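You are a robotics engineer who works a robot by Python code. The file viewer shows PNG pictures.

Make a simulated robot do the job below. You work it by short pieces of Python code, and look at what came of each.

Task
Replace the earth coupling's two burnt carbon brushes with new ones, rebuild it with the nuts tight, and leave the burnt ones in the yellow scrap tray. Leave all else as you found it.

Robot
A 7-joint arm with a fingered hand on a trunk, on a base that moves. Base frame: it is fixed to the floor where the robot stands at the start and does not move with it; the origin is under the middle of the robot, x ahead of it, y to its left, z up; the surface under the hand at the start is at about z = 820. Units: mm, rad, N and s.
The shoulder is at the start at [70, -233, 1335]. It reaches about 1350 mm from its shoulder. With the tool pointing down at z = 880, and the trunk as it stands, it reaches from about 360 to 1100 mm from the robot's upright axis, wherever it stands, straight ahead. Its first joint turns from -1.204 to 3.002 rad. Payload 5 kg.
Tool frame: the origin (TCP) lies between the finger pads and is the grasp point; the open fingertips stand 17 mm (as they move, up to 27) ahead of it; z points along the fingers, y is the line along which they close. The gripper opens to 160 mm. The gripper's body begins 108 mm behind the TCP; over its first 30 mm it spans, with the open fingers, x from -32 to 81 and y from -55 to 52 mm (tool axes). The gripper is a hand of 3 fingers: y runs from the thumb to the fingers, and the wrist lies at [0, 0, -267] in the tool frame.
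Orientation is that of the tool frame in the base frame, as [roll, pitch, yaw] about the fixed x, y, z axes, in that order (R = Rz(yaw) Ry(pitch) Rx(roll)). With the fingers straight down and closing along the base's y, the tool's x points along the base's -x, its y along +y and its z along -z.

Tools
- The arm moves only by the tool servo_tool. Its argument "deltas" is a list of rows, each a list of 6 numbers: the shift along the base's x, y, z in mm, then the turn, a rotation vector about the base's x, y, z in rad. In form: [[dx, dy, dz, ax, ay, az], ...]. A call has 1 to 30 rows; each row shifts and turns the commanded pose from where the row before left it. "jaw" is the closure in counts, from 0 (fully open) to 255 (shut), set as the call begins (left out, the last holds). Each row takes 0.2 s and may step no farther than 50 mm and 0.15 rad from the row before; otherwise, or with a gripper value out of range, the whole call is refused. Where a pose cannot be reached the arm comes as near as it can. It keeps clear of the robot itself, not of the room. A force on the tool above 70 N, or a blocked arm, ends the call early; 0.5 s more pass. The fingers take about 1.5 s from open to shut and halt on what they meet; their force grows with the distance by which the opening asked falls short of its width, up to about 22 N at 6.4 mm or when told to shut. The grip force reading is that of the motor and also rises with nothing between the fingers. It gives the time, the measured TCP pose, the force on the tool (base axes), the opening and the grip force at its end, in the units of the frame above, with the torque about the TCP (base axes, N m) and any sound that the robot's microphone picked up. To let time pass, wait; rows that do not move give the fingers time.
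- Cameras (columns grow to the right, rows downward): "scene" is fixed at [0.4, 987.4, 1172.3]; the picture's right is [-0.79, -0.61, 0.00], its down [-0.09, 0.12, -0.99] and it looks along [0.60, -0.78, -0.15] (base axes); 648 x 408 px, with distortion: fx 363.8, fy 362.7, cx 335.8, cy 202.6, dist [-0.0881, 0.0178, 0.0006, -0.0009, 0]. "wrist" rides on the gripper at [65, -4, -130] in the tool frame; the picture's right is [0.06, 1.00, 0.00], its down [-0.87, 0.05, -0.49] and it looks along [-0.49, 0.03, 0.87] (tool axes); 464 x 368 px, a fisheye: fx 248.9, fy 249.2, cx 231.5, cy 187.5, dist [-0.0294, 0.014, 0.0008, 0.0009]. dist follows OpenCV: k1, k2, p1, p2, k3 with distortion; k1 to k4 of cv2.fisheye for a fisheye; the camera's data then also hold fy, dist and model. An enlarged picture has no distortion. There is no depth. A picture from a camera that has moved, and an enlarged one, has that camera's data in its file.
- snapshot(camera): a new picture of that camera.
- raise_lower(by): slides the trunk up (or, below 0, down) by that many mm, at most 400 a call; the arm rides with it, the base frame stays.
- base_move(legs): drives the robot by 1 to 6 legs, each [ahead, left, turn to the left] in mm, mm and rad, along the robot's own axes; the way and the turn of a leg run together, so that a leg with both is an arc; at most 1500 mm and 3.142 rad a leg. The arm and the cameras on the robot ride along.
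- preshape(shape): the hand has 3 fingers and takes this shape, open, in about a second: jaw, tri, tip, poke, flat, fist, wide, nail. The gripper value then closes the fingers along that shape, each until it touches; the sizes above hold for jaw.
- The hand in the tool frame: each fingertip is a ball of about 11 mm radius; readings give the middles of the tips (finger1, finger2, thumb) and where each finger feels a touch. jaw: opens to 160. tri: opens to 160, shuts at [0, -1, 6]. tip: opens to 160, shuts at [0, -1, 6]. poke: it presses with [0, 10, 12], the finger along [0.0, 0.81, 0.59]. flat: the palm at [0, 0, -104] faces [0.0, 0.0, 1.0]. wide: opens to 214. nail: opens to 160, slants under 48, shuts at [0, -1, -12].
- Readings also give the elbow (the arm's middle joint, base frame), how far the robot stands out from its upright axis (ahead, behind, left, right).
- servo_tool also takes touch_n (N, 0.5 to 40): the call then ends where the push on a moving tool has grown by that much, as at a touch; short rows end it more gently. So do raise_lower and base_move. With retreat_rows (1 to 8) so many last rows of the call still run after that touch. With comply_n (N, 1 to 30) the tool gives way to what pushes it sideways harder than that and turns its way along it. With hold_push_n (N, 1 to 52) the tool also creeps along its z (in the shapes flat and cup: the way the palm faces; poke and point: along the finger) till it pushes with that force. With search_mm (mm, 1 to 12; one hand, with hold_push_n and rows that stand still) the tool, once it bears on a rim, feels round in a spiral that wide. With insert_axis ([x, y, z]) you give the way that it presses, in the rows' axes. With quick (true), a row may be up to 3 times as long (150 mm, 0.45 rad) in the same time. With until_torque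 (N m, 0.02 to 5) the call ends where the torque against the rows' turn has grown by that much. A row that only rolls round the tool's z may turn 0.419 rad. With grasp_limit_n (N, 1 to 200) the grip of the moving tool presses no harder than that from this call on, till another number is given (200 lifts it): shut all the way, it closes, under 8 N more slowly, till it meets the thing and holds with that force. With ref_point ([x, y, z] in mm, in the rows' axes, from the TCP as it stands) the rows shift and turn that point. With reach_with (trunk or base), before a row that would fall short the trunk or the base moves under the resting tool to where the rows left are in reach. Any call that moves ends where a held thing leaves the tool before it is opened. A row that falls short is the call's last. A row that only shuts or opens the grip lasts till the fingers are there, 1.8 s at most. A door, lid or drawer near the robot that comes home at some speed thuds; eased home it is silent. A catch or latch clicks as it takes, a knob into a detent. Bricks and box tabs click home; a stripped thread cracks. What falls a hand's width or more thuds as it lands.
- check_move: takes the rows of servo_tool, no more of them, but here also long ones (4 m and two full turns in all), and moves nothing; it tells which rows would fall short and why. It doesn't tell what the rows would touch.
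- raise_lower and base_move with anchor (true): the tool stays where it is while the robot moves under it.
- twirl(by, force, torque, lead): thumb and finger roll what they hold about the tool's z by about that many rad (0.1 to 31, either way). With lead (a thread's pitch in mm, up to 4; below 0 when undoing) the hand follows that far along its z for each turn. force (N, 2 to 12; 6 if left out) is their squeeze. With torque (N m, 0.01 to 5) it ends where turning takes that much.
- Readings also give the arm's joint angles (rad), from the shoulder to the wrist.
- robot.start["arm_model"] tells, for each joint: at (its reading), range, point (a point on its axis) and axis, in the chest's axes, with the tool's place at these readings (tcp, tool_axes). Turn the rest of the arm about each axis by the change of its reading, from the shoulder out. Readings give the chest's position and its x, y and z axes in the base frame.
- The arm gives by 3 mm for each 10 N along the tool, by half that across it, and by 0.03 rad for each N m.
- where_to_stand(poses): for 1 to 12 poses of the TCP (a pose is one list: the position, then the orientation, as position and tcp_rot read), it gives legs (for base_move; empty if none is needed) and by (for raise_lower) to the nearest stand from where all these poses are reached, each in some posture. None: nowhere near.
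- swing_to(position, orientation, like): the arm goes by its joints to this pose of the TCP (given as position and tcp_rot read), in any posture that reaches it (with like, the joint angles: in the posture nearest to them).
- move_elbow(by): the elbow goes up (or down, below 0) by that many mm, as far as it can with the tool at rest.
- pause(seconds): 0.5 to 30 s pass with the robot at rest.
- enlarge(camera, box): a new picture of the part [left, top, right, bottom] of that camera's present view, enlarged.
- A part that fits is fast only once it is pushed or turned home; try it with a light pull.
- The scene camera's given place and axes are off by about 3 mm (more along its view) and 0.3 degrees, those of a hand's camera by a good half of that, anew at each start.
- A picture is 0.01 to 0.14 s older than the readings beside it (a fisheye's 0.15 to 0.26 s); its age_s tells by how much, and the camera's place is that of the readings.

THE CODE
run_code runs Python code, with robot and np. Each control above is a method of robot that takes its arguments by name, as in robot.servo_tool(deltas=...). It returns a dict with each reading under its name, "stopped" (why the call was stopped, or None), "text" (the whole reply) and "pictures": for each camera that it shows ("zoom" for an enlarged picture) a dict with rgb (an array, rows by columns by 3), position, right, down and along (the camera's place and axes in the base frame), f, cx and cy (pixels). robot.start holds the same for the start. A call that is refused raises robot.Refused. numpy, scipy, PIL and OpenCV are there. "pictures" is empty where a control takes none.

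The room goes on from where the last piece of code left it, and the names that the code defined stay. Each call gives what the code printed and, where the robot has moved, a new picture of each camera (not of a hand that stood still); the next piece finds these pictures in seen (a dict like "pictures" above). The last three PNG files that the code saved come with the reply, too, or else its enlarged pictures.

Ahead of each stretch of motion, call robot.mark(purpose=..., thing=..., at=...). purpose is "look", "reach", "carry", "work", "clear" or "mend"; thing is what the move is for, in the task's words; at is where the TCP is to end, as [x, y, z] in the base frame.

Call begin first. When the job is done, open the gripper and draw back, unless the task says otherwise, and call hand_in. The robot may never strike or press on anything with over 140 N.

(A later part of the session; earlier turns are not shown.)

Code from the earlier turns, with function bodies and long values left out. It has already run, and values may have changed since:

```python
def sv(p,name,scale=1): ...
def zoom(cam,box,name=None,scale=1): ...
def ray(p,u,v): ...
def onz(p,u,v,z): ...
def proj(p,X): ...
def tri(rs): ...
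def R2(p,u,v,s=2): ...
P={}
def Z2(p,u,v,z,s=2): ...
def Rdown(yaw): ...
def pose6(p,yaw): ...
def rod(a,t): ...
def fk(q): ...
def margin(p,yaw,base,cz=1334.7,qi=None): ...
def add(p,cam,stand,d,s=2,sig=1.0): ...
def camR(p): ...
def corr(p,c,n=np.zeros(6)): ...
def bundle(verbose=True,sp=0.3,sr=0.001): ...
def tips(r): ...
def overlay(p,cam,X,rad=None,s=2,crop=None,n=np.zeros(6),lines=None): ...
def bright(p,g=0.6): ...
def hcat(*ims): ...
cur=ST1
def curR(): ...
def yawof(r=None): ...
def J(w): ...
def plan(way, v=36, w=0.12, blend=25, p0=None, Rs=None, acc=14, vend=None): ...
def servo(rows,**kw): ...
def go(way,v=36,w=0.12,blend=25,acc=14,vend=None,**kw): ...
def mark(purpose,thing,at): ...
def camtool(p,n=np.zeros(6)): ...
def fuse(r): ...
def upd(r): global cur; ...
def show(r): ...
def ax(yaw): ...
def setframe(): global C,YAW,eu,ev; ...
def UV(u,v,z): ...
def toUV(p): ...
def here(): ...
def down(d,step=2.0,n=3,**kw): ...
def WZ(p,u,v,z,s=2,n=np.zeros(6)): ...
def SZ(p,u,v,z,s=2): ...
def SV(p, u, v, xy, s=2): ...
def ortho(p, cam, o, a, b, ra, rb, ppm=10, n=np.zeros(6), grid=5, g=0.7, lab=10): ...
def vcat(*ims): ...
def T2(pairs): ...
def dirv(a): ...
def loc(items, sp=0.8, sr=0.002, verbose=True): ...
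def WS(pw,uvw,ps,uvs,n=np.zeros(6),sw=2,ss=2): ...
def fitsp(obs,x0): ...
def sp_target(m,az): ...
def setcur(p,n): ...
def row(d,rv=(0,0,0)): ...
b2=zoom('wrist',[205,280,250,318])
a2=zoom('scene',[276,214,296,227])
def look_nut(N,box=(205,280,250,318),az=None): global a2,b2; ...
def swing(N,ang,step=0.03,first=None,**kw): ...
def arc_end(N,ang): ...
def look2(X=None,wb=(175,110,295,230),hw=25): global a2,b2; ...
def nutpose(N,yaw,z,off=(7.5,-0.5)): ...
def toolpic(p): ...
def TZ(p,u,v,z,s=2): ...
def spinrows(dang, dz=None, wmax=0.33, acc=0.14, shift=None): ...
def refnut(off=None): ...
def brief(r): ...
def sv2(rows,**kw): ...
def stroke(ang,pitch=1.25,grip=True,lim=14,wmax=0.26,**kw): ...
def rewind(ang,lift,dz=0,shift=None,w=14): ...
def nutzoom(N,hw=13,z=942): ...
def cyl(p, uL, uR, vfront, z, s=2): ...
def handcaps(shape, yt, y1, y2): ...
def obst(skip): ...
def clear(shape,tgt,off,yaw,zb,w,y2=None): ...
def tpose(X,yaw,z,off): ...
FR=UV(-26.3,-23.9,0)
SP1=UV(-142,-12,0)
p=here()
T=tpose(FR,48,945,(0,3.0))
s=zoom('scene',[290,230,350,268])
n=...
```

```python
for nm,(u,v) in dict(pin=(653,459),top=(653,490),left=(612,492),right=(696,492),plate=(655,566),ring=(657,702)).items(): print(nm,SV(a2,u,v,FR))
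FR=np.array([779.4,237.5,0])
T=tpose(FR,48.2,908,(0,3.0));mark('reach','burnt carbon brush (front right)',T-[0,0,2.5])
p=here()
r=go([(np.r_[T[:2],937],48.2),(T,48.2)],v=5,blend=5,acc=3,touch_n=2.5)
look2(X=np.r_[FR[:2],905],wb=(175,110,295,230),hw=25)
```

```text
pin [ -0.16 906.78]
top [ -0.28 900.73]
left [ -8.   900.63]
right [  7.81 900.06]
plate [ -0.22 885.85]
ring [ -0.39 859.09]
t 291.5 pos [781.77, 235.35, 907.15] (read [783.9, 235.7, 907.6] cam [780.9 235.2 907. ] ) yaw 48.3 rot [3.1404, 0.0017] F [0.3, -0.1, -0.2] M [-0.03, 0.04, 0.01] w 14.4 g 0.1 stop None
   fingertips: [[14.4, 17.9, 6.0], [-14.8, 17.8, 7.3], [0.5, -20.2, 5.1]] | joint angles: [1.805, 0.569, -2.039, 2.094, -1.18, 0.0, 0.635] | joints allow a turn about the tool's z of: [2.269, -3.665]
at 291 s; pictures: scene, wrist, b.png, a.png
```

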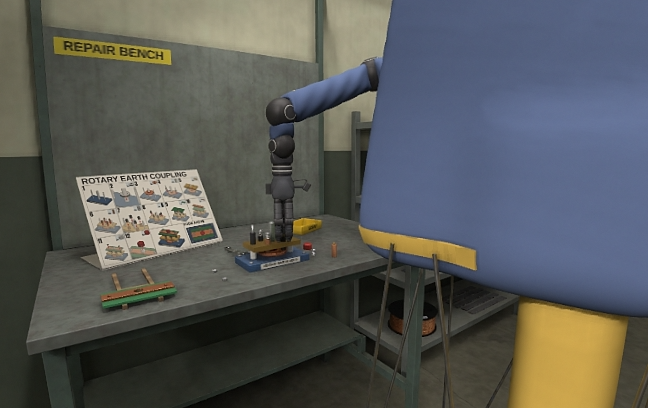

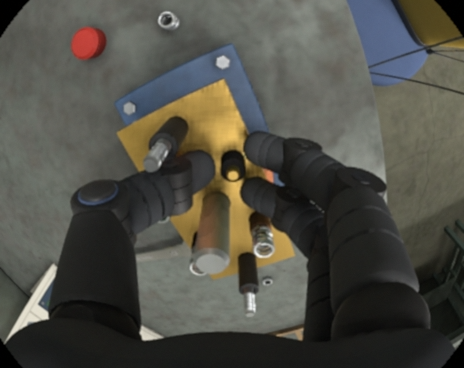

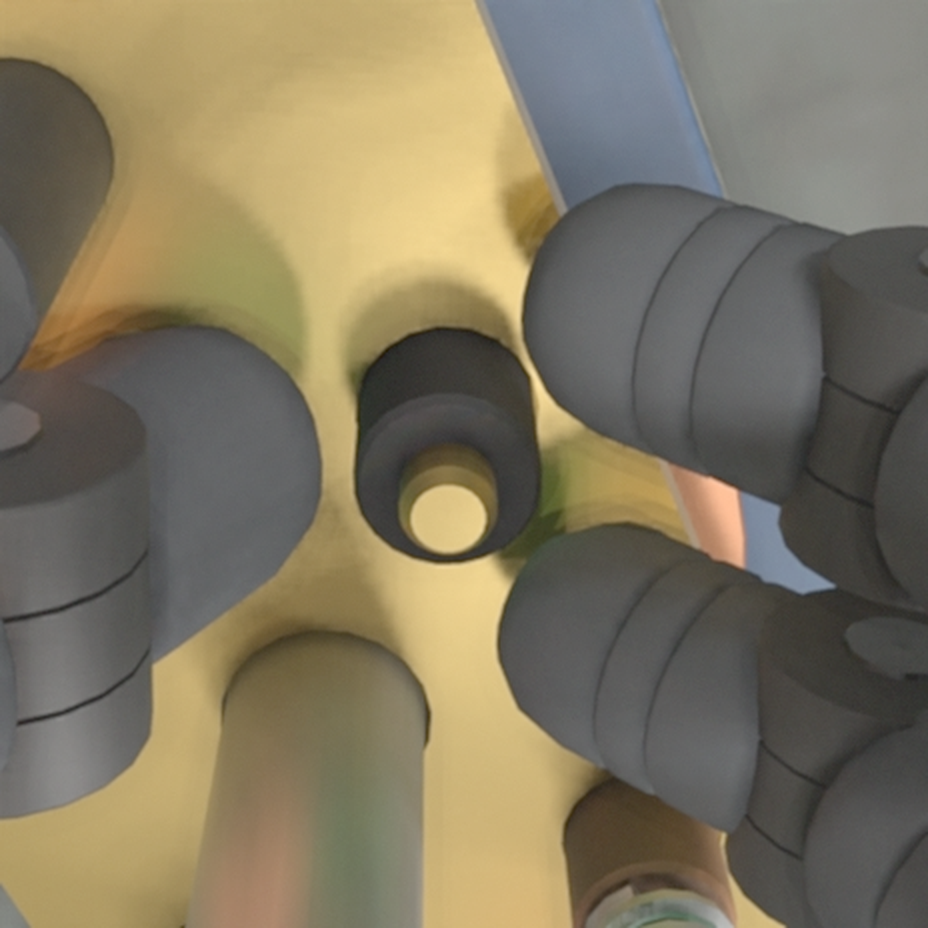

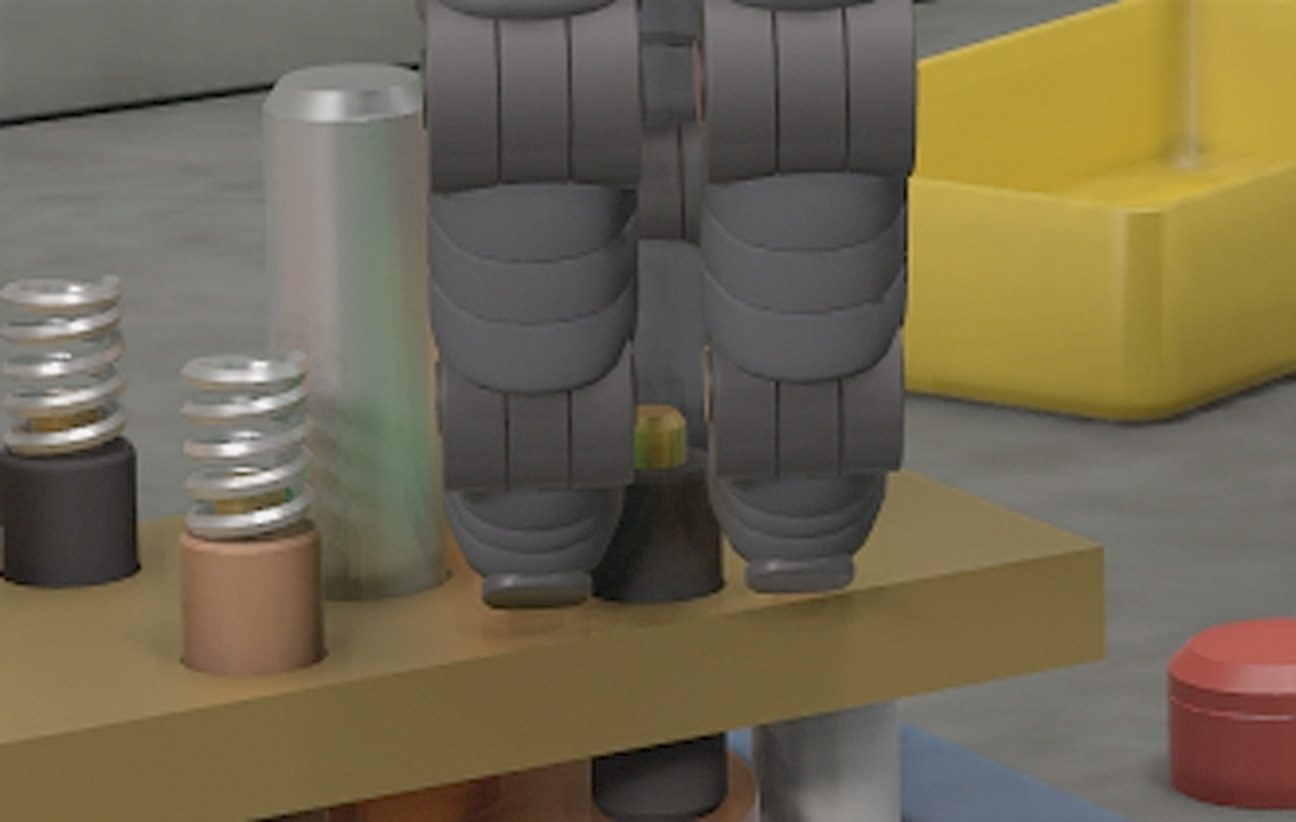

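```python
print(TZ(b2,448,518,0.3),TZ(b2,448,478,6.5))
r=down(3.0,0.75,1.5)
BRPOSE1=(here(),yawof());BRIMG1=zoom('wrist',(175,110,295,230))
```

```text
[-1.78  2.68  0.3 ] [-1.14  2.68  6.5 ]
t 292.7 pos [781.59, 234.99, 903.84] (read [782.4, 235.1, 904.1] cam [781.2 234.9 903.7] ) yaw 48.2 rot [3.1408, 0.0025] F [0.1, -0.3, 1.0] M [-0.04, -0.01, 0.01] w 14.5 g 0.0 stop stopped in row 4: the force on the tool changed by as much as was asked; the commanded pose now lies on the row's line, as far along as the tool got
   fingertips: [[14.4, 17.9, 6.0], [-14.8, 17.8, 7.3], [0.5, -20.2, 5.1]] | touch: [-, -, [0.7, -22.6, 19.3]] | joint angles: [1.801, 0.569, -2.039, 2.093, -1.18, -0.003, 0.635] | joints allow a turn about the tool's z of: [2.269, -3.665] | stopped in row 4: the force on the tool changed by as much as was asked; the commanded pose now lies on the row's line, as far along as the tool got
at 293 s; pictures: scene, wrist, 453_zoom.png
```

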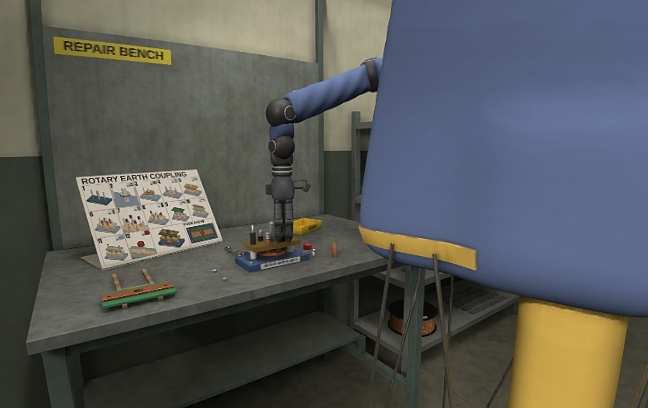

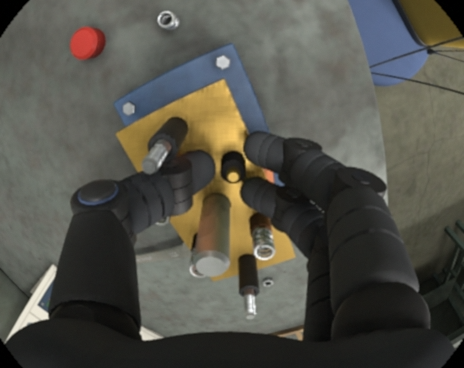

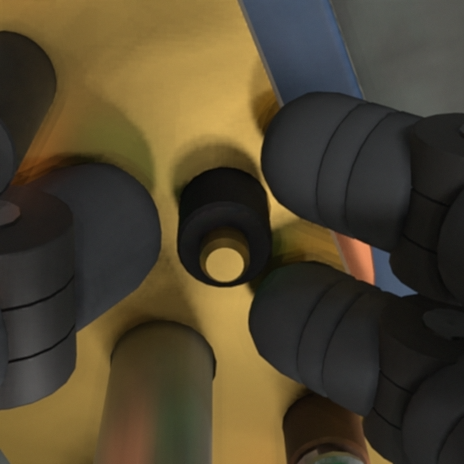

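```python
print(TZ(BRIMG1,449,528,-3.0))
r=servo([row([0,0,0.4]),[0]*6],jaw=255,grasp_limit_n=6)
look2(X=np.r_[FR[:2],905],wb=(175,110,295,230),hw=25)
```

```text
[-1.    2.69 -3.  ]
t 294.0 pos [781.52, 233.94, 905.06] (read [782.1, 234.2, 906.7] cam [781.3 233.8 904.4] ) yaw 48.3 rot [3.14, 0.0018] F [-0.2, -0.1, 0.3] M [-0.01, 0.02, 0.01] w 2.5 g 4.3 stop None
   fingertips: [[15.3, 10.5, 5.5], [-14.6, 11.8, 7.3], [0.1, -14.1, 5.2]] | touch: [[6.8, 5.7, 6.6], [-8.7, 7.1, 7.1], [-0.5, -3.9, 5.1]] | joint angles: [1.803, 0.571, -2.039, 2.094, -1.18, -0.002, 0.634] | joints allow a turn about the tool's z of: [2.269, -3.665]
at 294 s; pictures: scene, wrist, b.png, a.png
```

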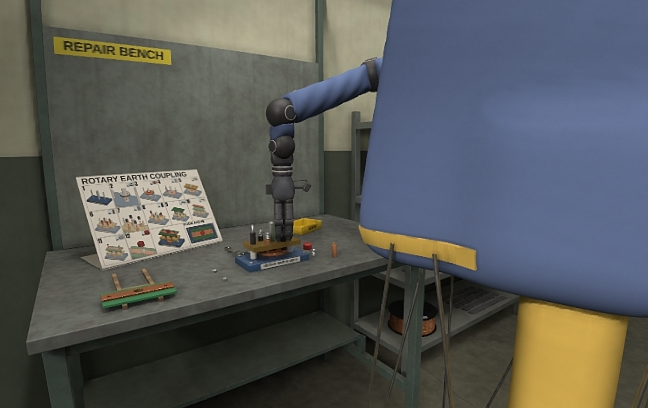

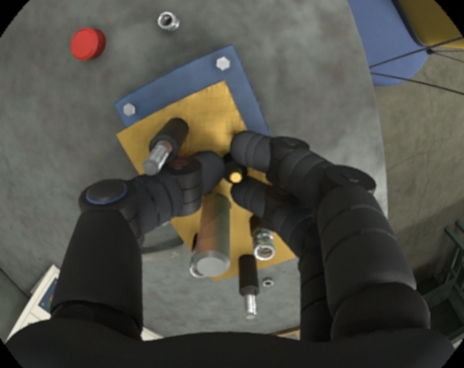

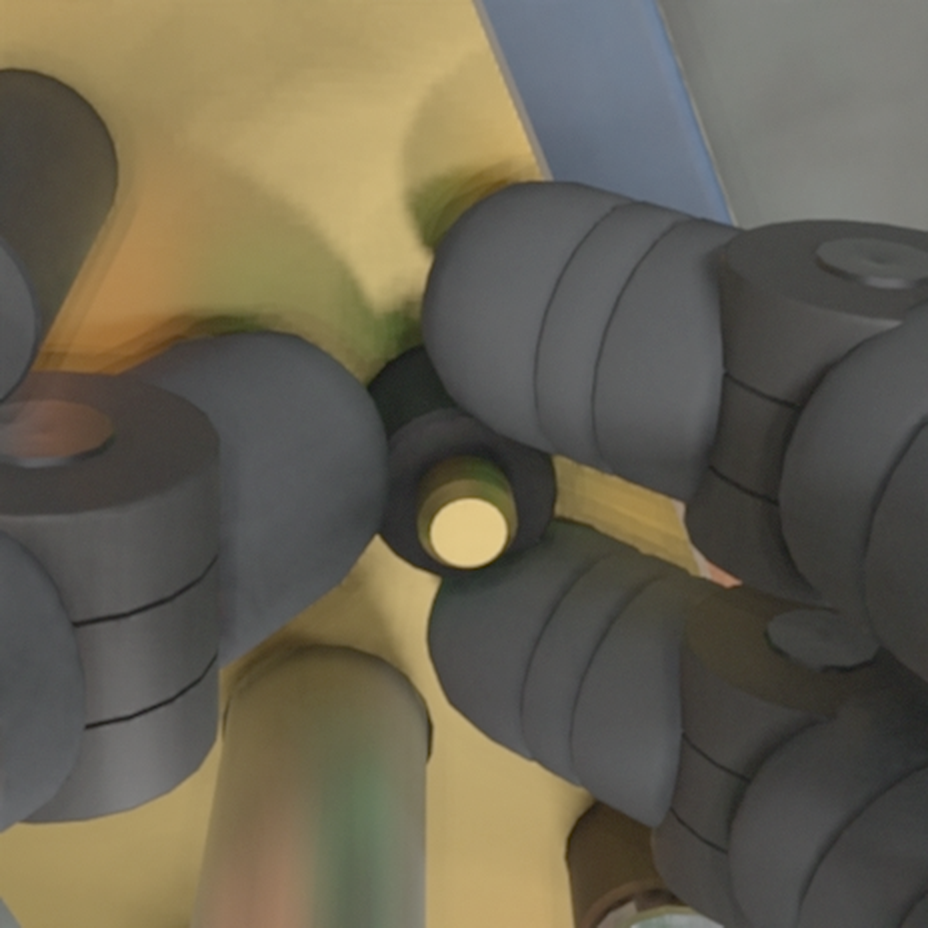

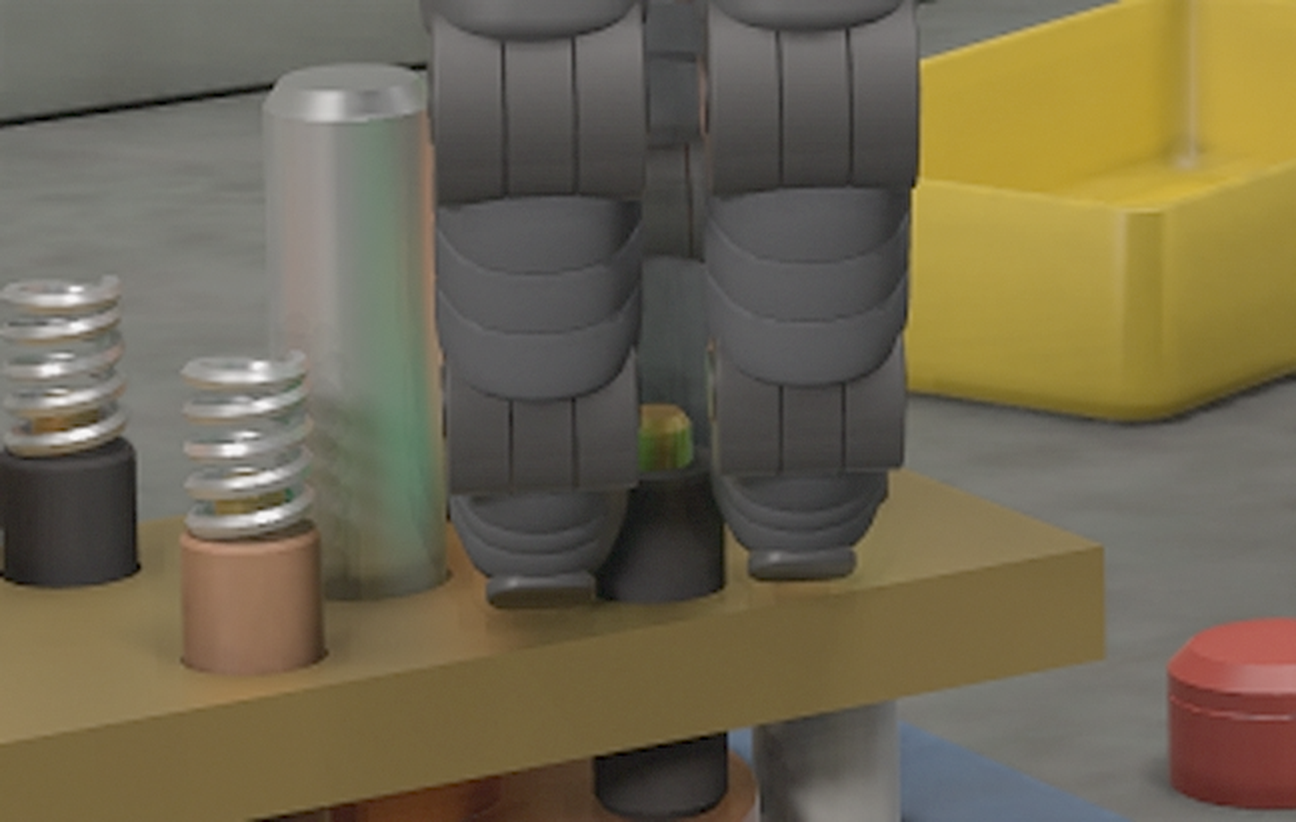

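```python
BRPOSE1c=(here(),yawof());BRIMG1c=b2
p=here();mark('carry','burnt carbon brush (front right)',p+[0,0,45])
r=servo([row([0,0,d]) for d in (1.5,3,4,5,6,7,8,8)],touch_n=6)
look2(X=np.r_[FR[:2],915],wb=(175,110,295,230),hw=30)
```

```text
t 296.4 pos [781.53, 235.05, 949.43] (read [782.6, 233.8, 948.9] cam [781.1 235.6 949.7] ) yaw 48.3 rot [3.1406, 0.0028] F [-0.1, -0.2, -1.2] M [0.02, 0.01, -0.02] w 2.4 g 4.2 stop None
   fingertips: [[15.3, 10.5, 5.5], [-14.6, 11.8, 7.3], [0.1, -14.1, 5.2]] | touch: [[7.0, 6.1, 6.3], [-7.3, 7.3, 6.2], [0.0, -3.9, 5.2]] | joint angles: [1.854, 0.583, -2.0, 2.117, -1.22, 0.058, 0.649] | joints allow a turn about the tool's z of: [2.269, -3.665]
at 296 s; pictures: scene, wrist, b.png, a.png
```

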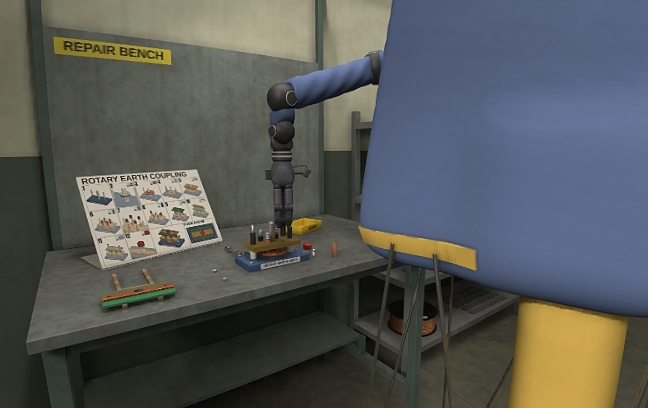

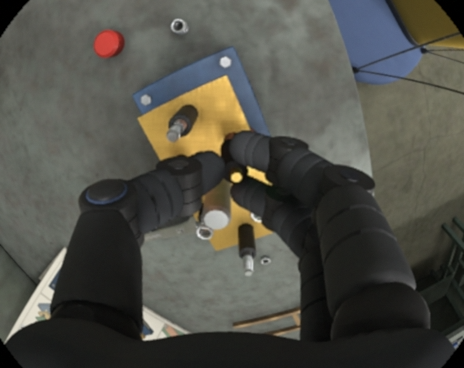

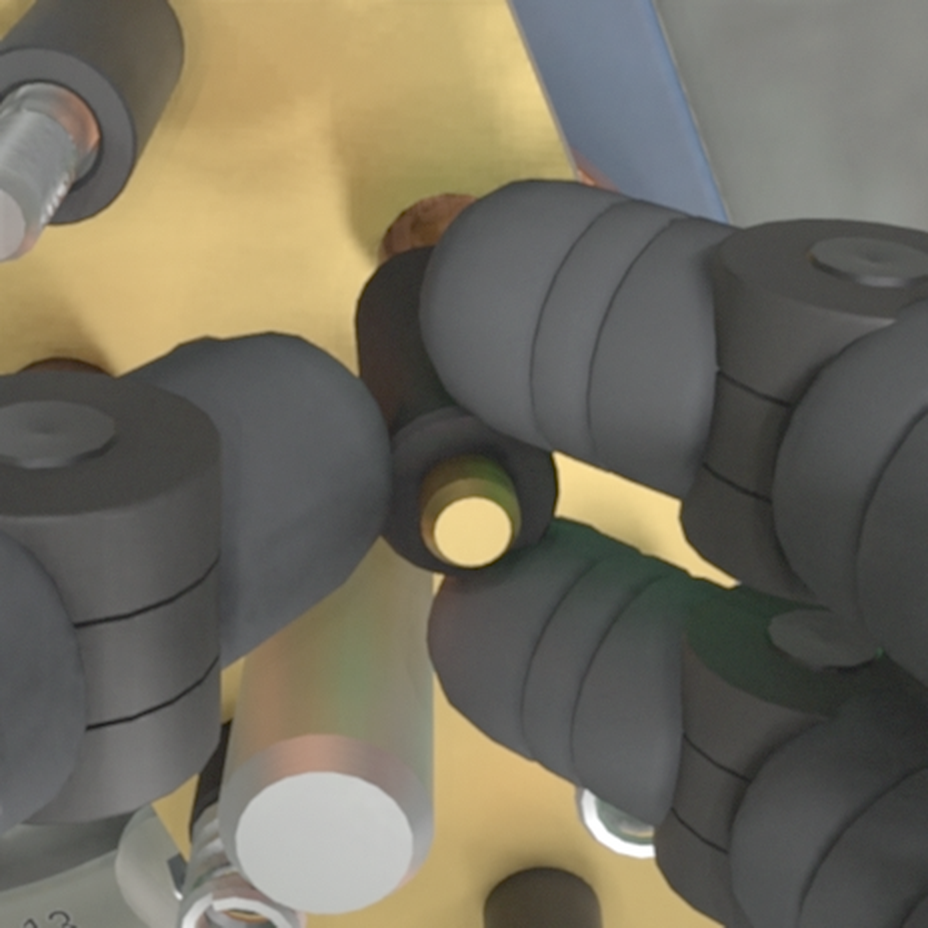

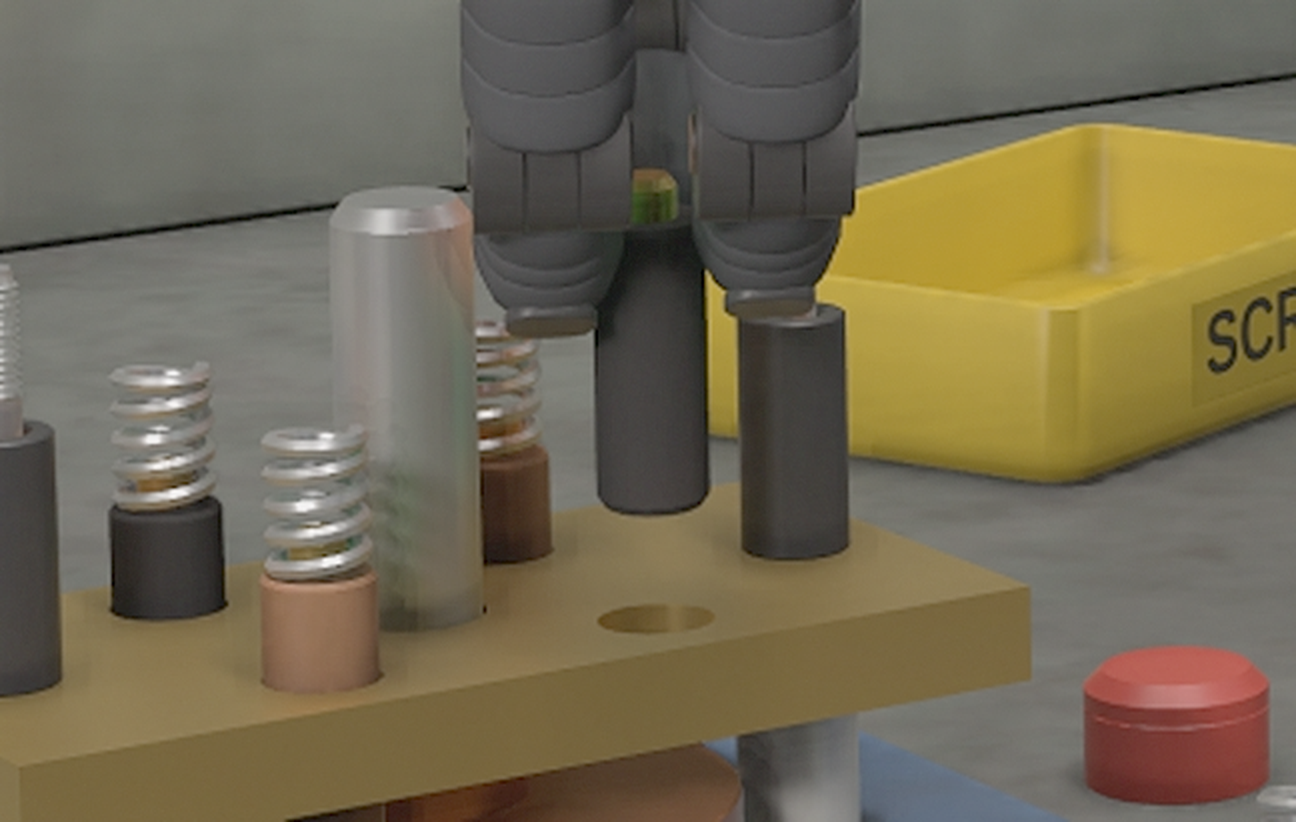

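```python
HOLEa=a2;HOLEw=b2;HOLEPOSE=(here(),yawof())
print('hole',SZ(a2,656,618,886),SV(a2,656,618,FR),'brush bottom',SV(a2,653,502,FR))
p=here();T=tpose([1020,-135,0],48,885,(0,4))
way=[(np.r_[p[:2],1010],48),(np.r_[T[:2]+[-40,60],1000],48),(np.r_[T[:2],950],48),(T,48)]
rows=plan(way,v=42,blend=45,acc=12,vend=8);print(len(rows),robot.check_move(deltas=rows)['text'])
mark('carry','burnt carbon brush (front right)',T-[0,0,16])
r=servo(rows)
look2(X=np.r_[T[:2],850],wb=(110,40,360,290),hw=32)
```

```text
hole [780.21 237.11 886.  ] [ -0.28 886.22] brush bottom [ -0.35 903.11]
17 every row is in reach
fingertips at the last pose, as now bent (base frame): [[1007.0, -143.0, 878.0], [1025.0, -119.0, 877.0], [1034.0, -148.0, 879.0]]
t 300.3 pos [1023.09, -139.72, 882.43] (read [1024.4, -140.0, 883.1] cam [1022.5 -139.6  882.1] ) yaw 47.7 rot [3.1374, -0.0028] F [-0.1, 0.5, -1.4] M [-0.02, 0.0, 0.0] w 1.6 g 4.4 stop None
   fingertips: [[16.0, 8.6, 6.2], [-14.6, 11.8, 7.3], [0.1, -14.1, 5.2]] | touch: [[6.7, 5.4, 6.5], [-8.2, 7.1, 7.4], [0.4, -4.5, 6.4]] | joint angles: [1.763, 0.791, -2.147, 1.321, -1.178, 0.232, -0.297] | joints allow a turn about the tool's z of: [3.316, -2.793]
at 300 s; pictures: scene, wrist, b.png, a.png
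```

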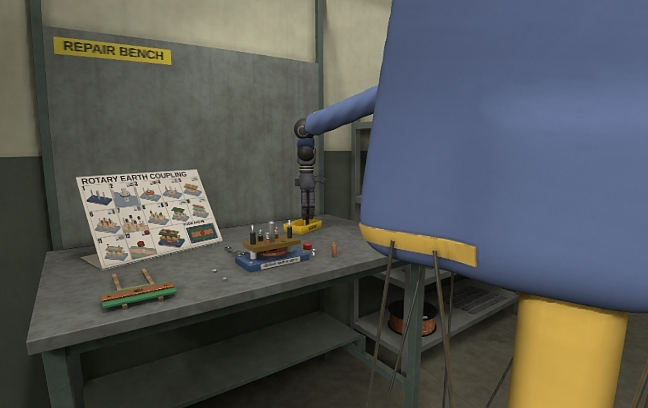

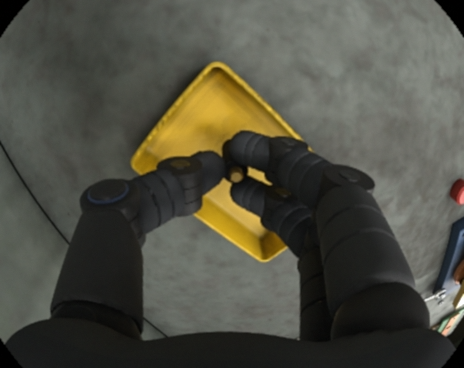

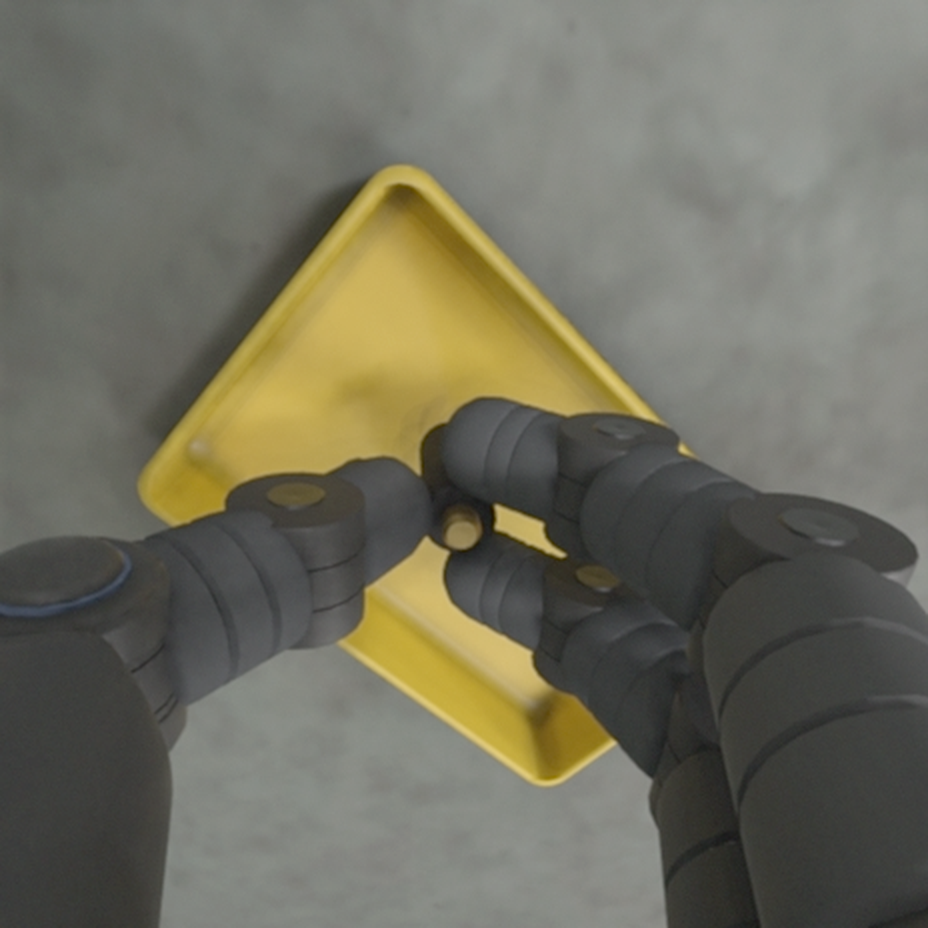

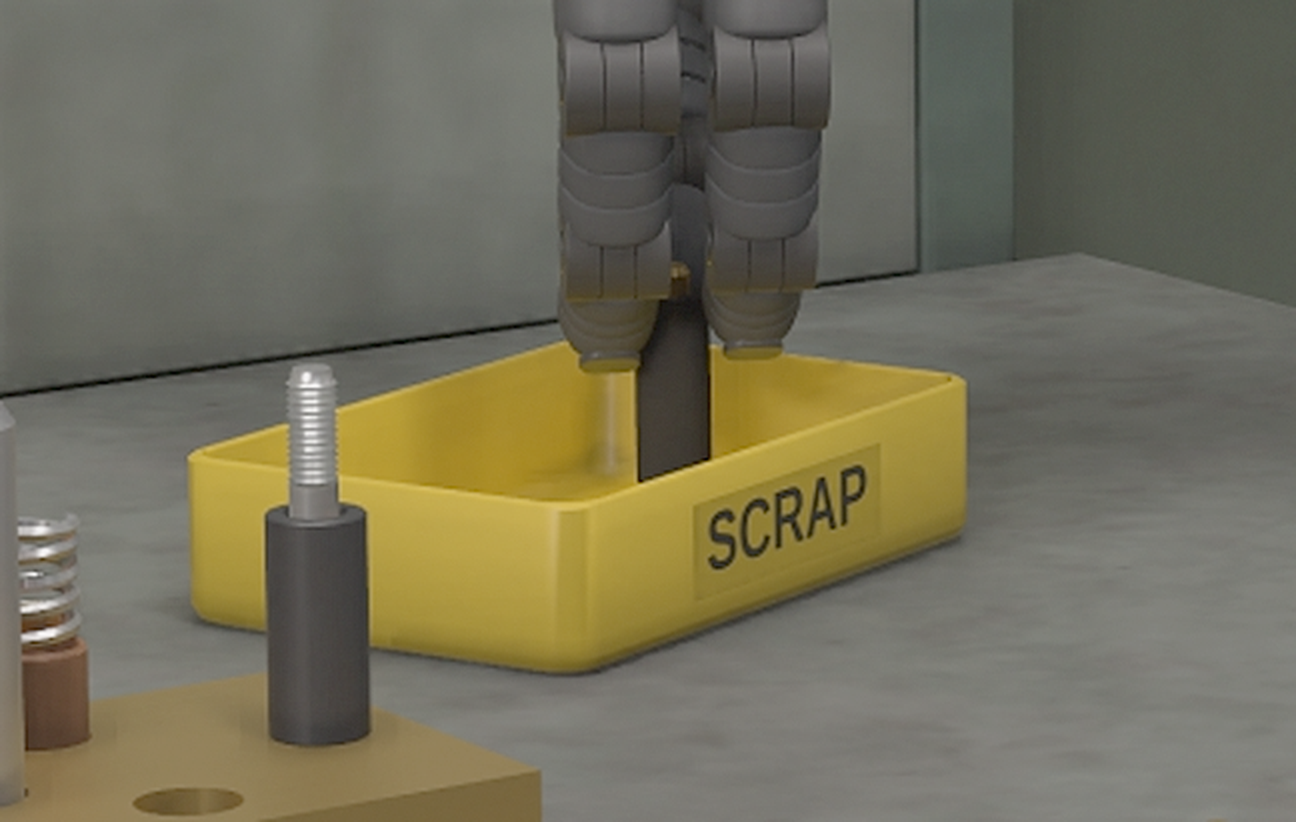

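```python
r=down(16,1.6,1.5)
p=here();TRAY1=p.copy()
if r['stopped'] or p[2]<868:
    mark('clear','burnt carbon brush (front right)',p+[0,0,30])
    sv2([[0]*6,row([0,0,4]),row([0,0,9]),row([0,0,16])],jaw=J(17))
    B1=np.array([690.3,100.6,0]);T=tpose(B1,48,905,(-0.3,3.3));mark('reach','new carbon brush',np.r_[T[:2],858])
    go([(np.r_[p[:2],945],48),(np.r_[T[:2],945],48),(T,48)],v=42,blend=35,vend=9)
    look2(X=np.r_[B1[:2],865],wb=(175,90,295,210),hw=30)
```

```text
t 302.8 pos [1023.21, -138.88, 870.24] (read [1024.7, -139.2, 870.4] cam [1022.6 -138.7  870.2] ) yaw 47.8 rot [3.1386, -0.0035] F [0.5, -0.6, 0.6] M [-0.01, 0.01, -0.01] w 2.0 g 4.9 stop stopped in row 10: the force on the tool changed by as much as was asked; the commanded pose now lies on the row's line, as far along as the tool got
   fingertips: [[16.0, 8.6, 6.2], [-15.3, 11.4, 6.9], [0.1, -14.1, 5.2]] | touch: [[6.7, 6.0, 5.9], [-8.1, 7.0, 7.1], [0.4, -3.8, 5.8]] | joint angles: [1.745, 0.787, -2.143, 1.314, -1.166, 0.225, -0.297] | joints allow a turn about the tool's z of: [3.316, -2.793] | stopped in row 10: the force on the tool changed by as much as was asked; the commanded pose now lies on the row's line, as far along as the tool got
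t 304.6 [1021.9 -137.5  899.6] yaw 47.8 F [0.5, -0.6, -0.1] M [0.02, -0.03, -0.01] g 0.0 stop None | fingertips: [[15.2, 19.3, 6.4], [-15.1, 19.3, 5.7], [0.0, -21.3, 4.9]]
t 308.1 pos [694.31, 98.01, 904.76] (read [696.1, 97.2, 905.6] cam [693.5  98.4 904.4] ) yaw 48.0 rot [-3.1404, 0.0005] F [-0.4, 0.1, -0.3] M [0.0, 0.01, -0.02] w 17.8 g 0.1 stop None
   fingertips: [[15.2, 19.3, 6.4], [-15.1, 19.3, 5.7], [0.0, -21.3, 4.9]] | joint angles: [1.805, 0.883, -2.066, 2.307, -1.243, -0.105, 0.531] | joints allow a turn about the tool's z of: [2.443, -3.491]
at 308 s; pictures: scene, wrist, b.png, a.png
```

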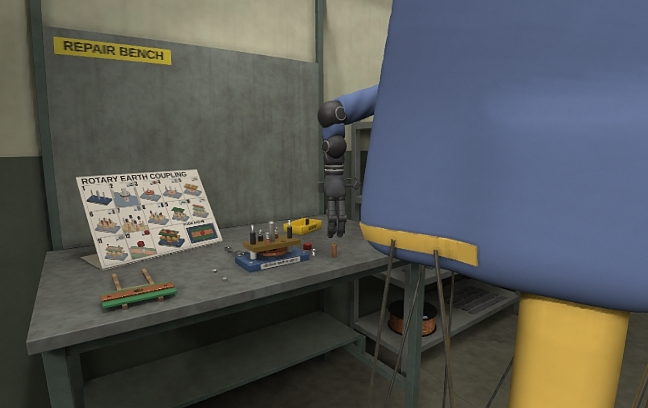

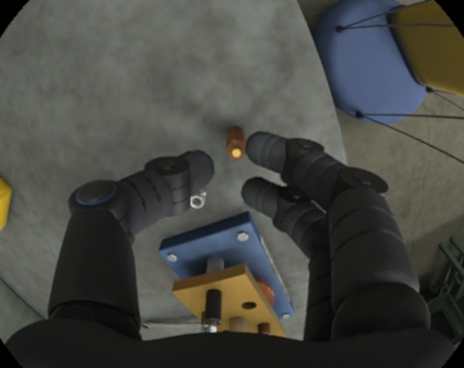

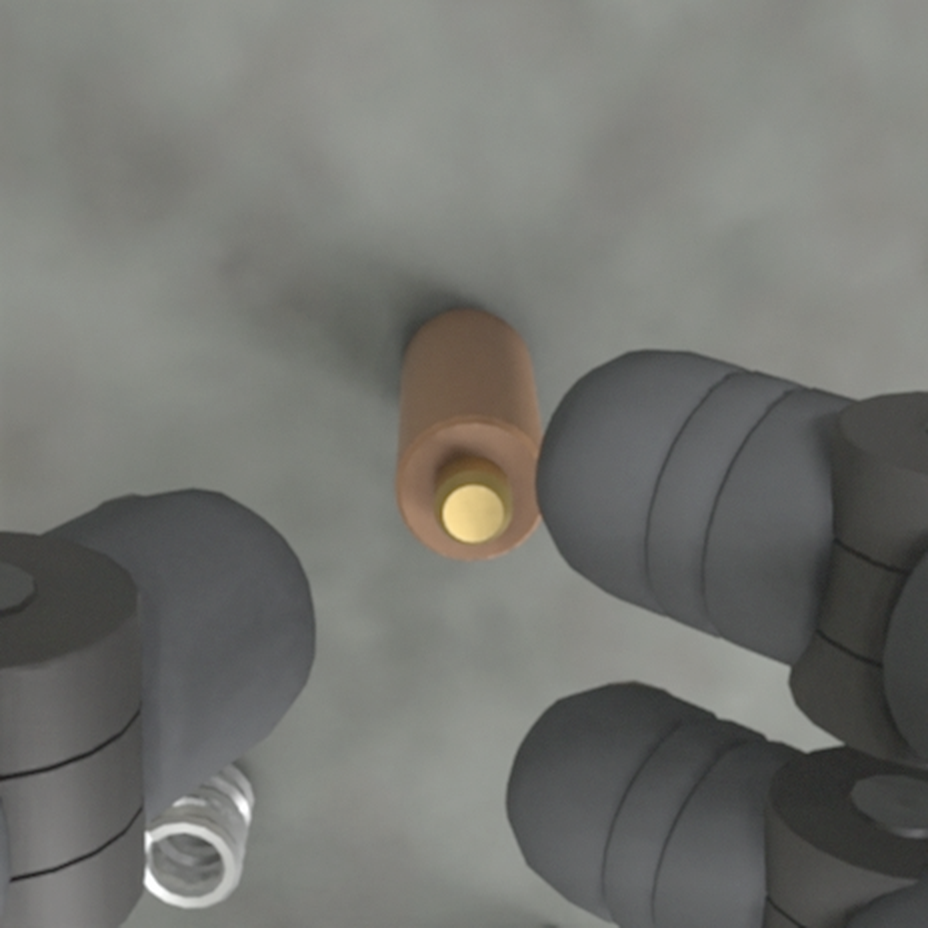

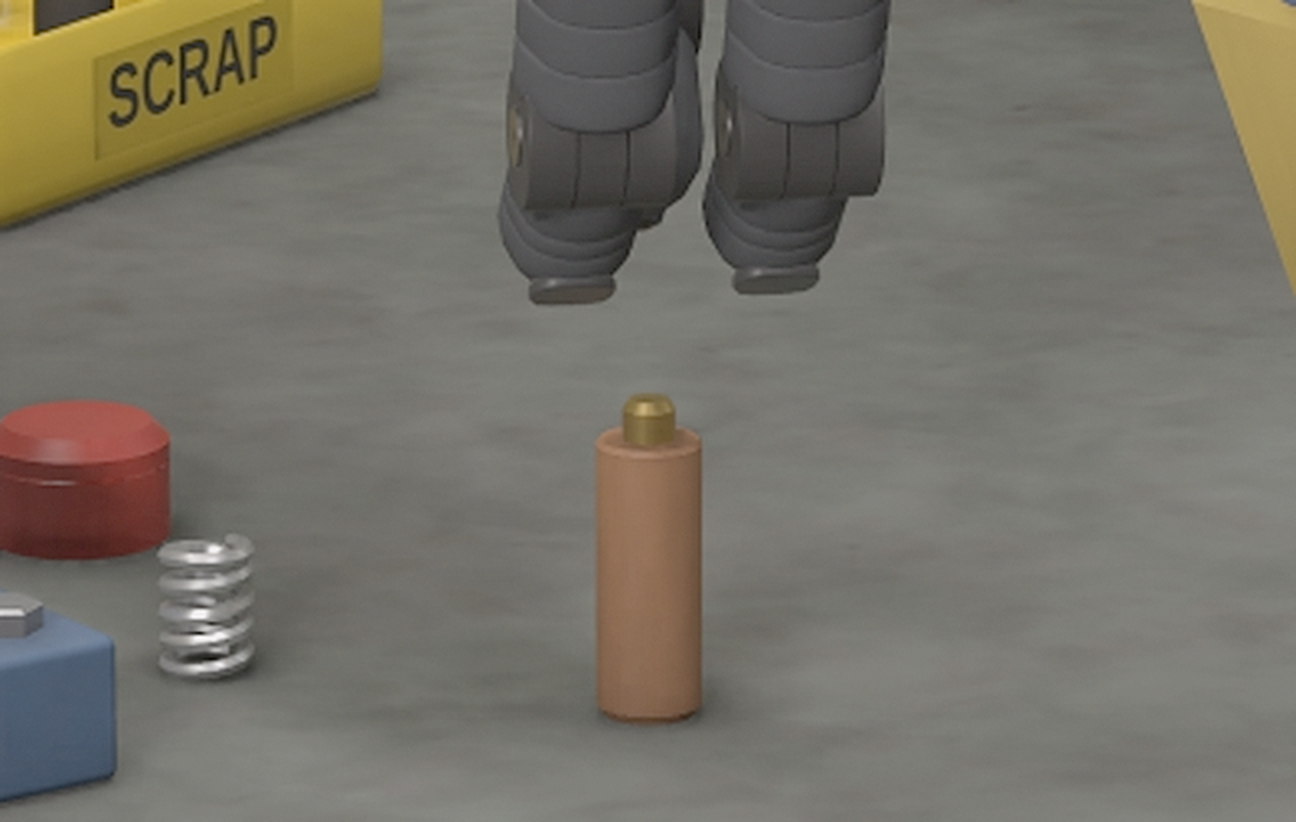

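```python
X,e=WS(b2,(474,513),a2,(649,398));print(X,e,SV(a2,649,398,X),SV(a2,649,444,X),SV(a2,649,708,X))
tz=TZ(b2,474,513,here()[2]-868.3);print(tz)
ex,ey=ax(yawof());B1=here()+tz[0]*ex+tz[1]*ey;print(B1, 'spring',WZ(b2,190,864,839),SP1)
T=tpose(B1,48,864.6,(-0.3,3.8))
r=go([(np.r_[T[:2],892],48),(T,48)],v=10,blend=5,acc=4,vend=3)
look2(X=np.r_[B1[:2],855],wb=(175,110,295,230),hw=30)
```

```text
[689.75 102.53 868.78] [0.68, 0.68] [  0.64 868.53] [  0.64 861.49] [  0.65 820.83]
[-1.55  5.52 36.46]
[691.25 102.85 904.76] spring [757.01 128.28 839.  ] [759.99 122.92   0.  ]
t 310.1 pos [695.24, 99.43, 865.41] (read [696.2, 97.4, 865.9] cam [694.8 100.3 865.2] ) yaw 48.0 rot [-3.1391, 0.0011] F [-0.2, 1.5, 0.1] M [-0.02, 0.01, 0.0] w 17.8 g 0.1 stop None
   fingertips: [[15.2, 19.3, 6.4], [-15.1, 19.3, 5.7], [0.0, -21.3, 4.9]] | joint angles: [1.731, 0.871, -2.08, 2.274, -1.21, -0.171, 0.508] | joints allow a turn about the tool's z of: [2.443, -3.491]
at 310 s; pictures: scene, wrist, b.png, a.png
```

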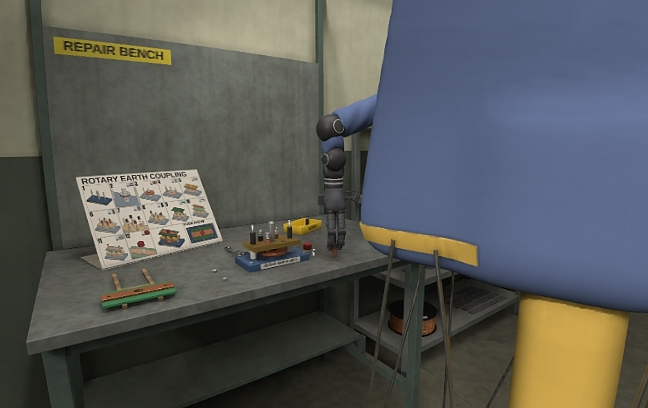

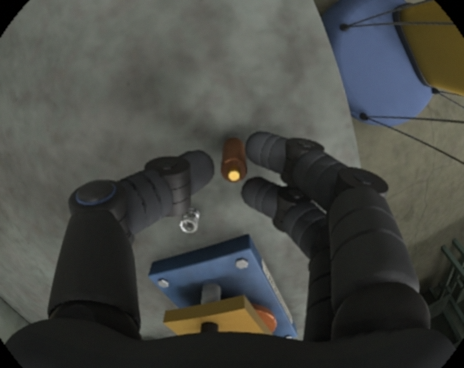

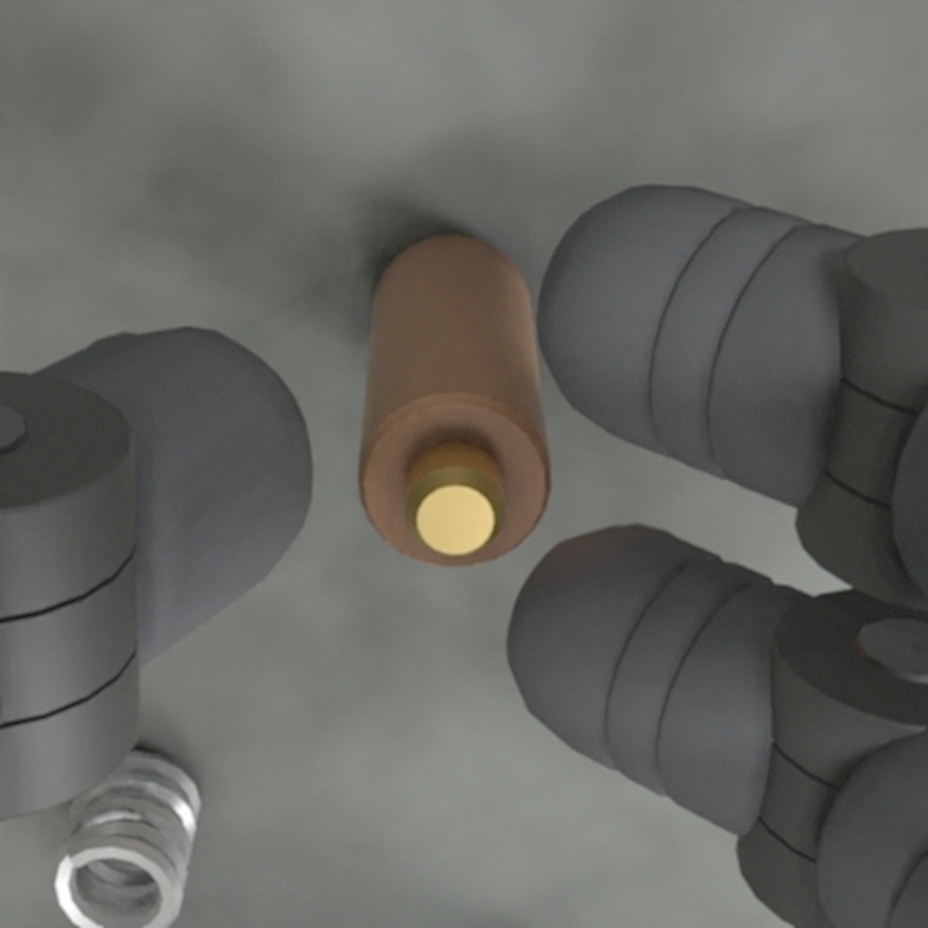

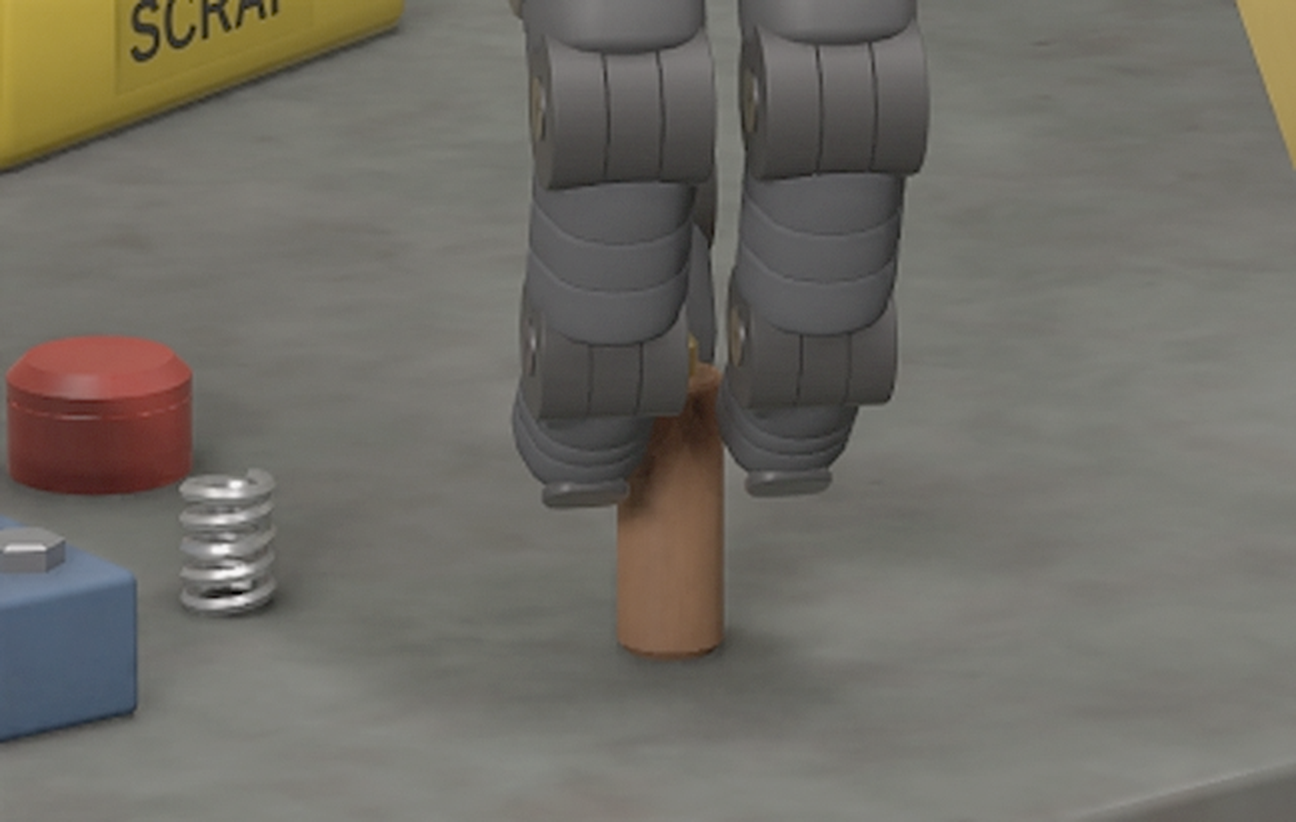

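```python
print(TZ(b2,456,520,-3.3));NB0=b2
ex,ey=ax(yawof())
r=servo([row(-0.5*ey+[0,0,-0.5]),[0]*6,[0]*6],jaw=255,grasp_limit_n=6)
look2(X=np.r_[B1[:2],855],wb=(175,110,295,230),hw=30)
```

```text
[-0.1   3.19 -3.3 ]
t 311.7 pos [695.54, 99.35, 865.01] (read [696.5, 97.3, 865.5] cam [695.1 100.2 864.8] ) yaw 48.0 rot [-3.1391, 0.0012] F [1.0, 0.2, -0.5] M [0.02, 0.02, 0.0] w 2.2 g 4.4 stop None
   mean force: [-0.1, 0.3, 0.2] | fingertips: [[15.0, 11.1, 6.6], [-15.0, 10.4, 7.9], [0.5, -13.9, 5.1]] | touch: [[6.9, 6.9, 7.6], [-6.9, 6.0, 5.3], [0.1, -4.2, 5.1]] | joint angles: [1.731, 0.871, -2.08, 2.274, -1.21, -0.173, 0.506] | joints allow a turn about the tool's z of: [2.443, -3.491]
at 312 s; pictures: scene, wrist, b.png, a.png
```

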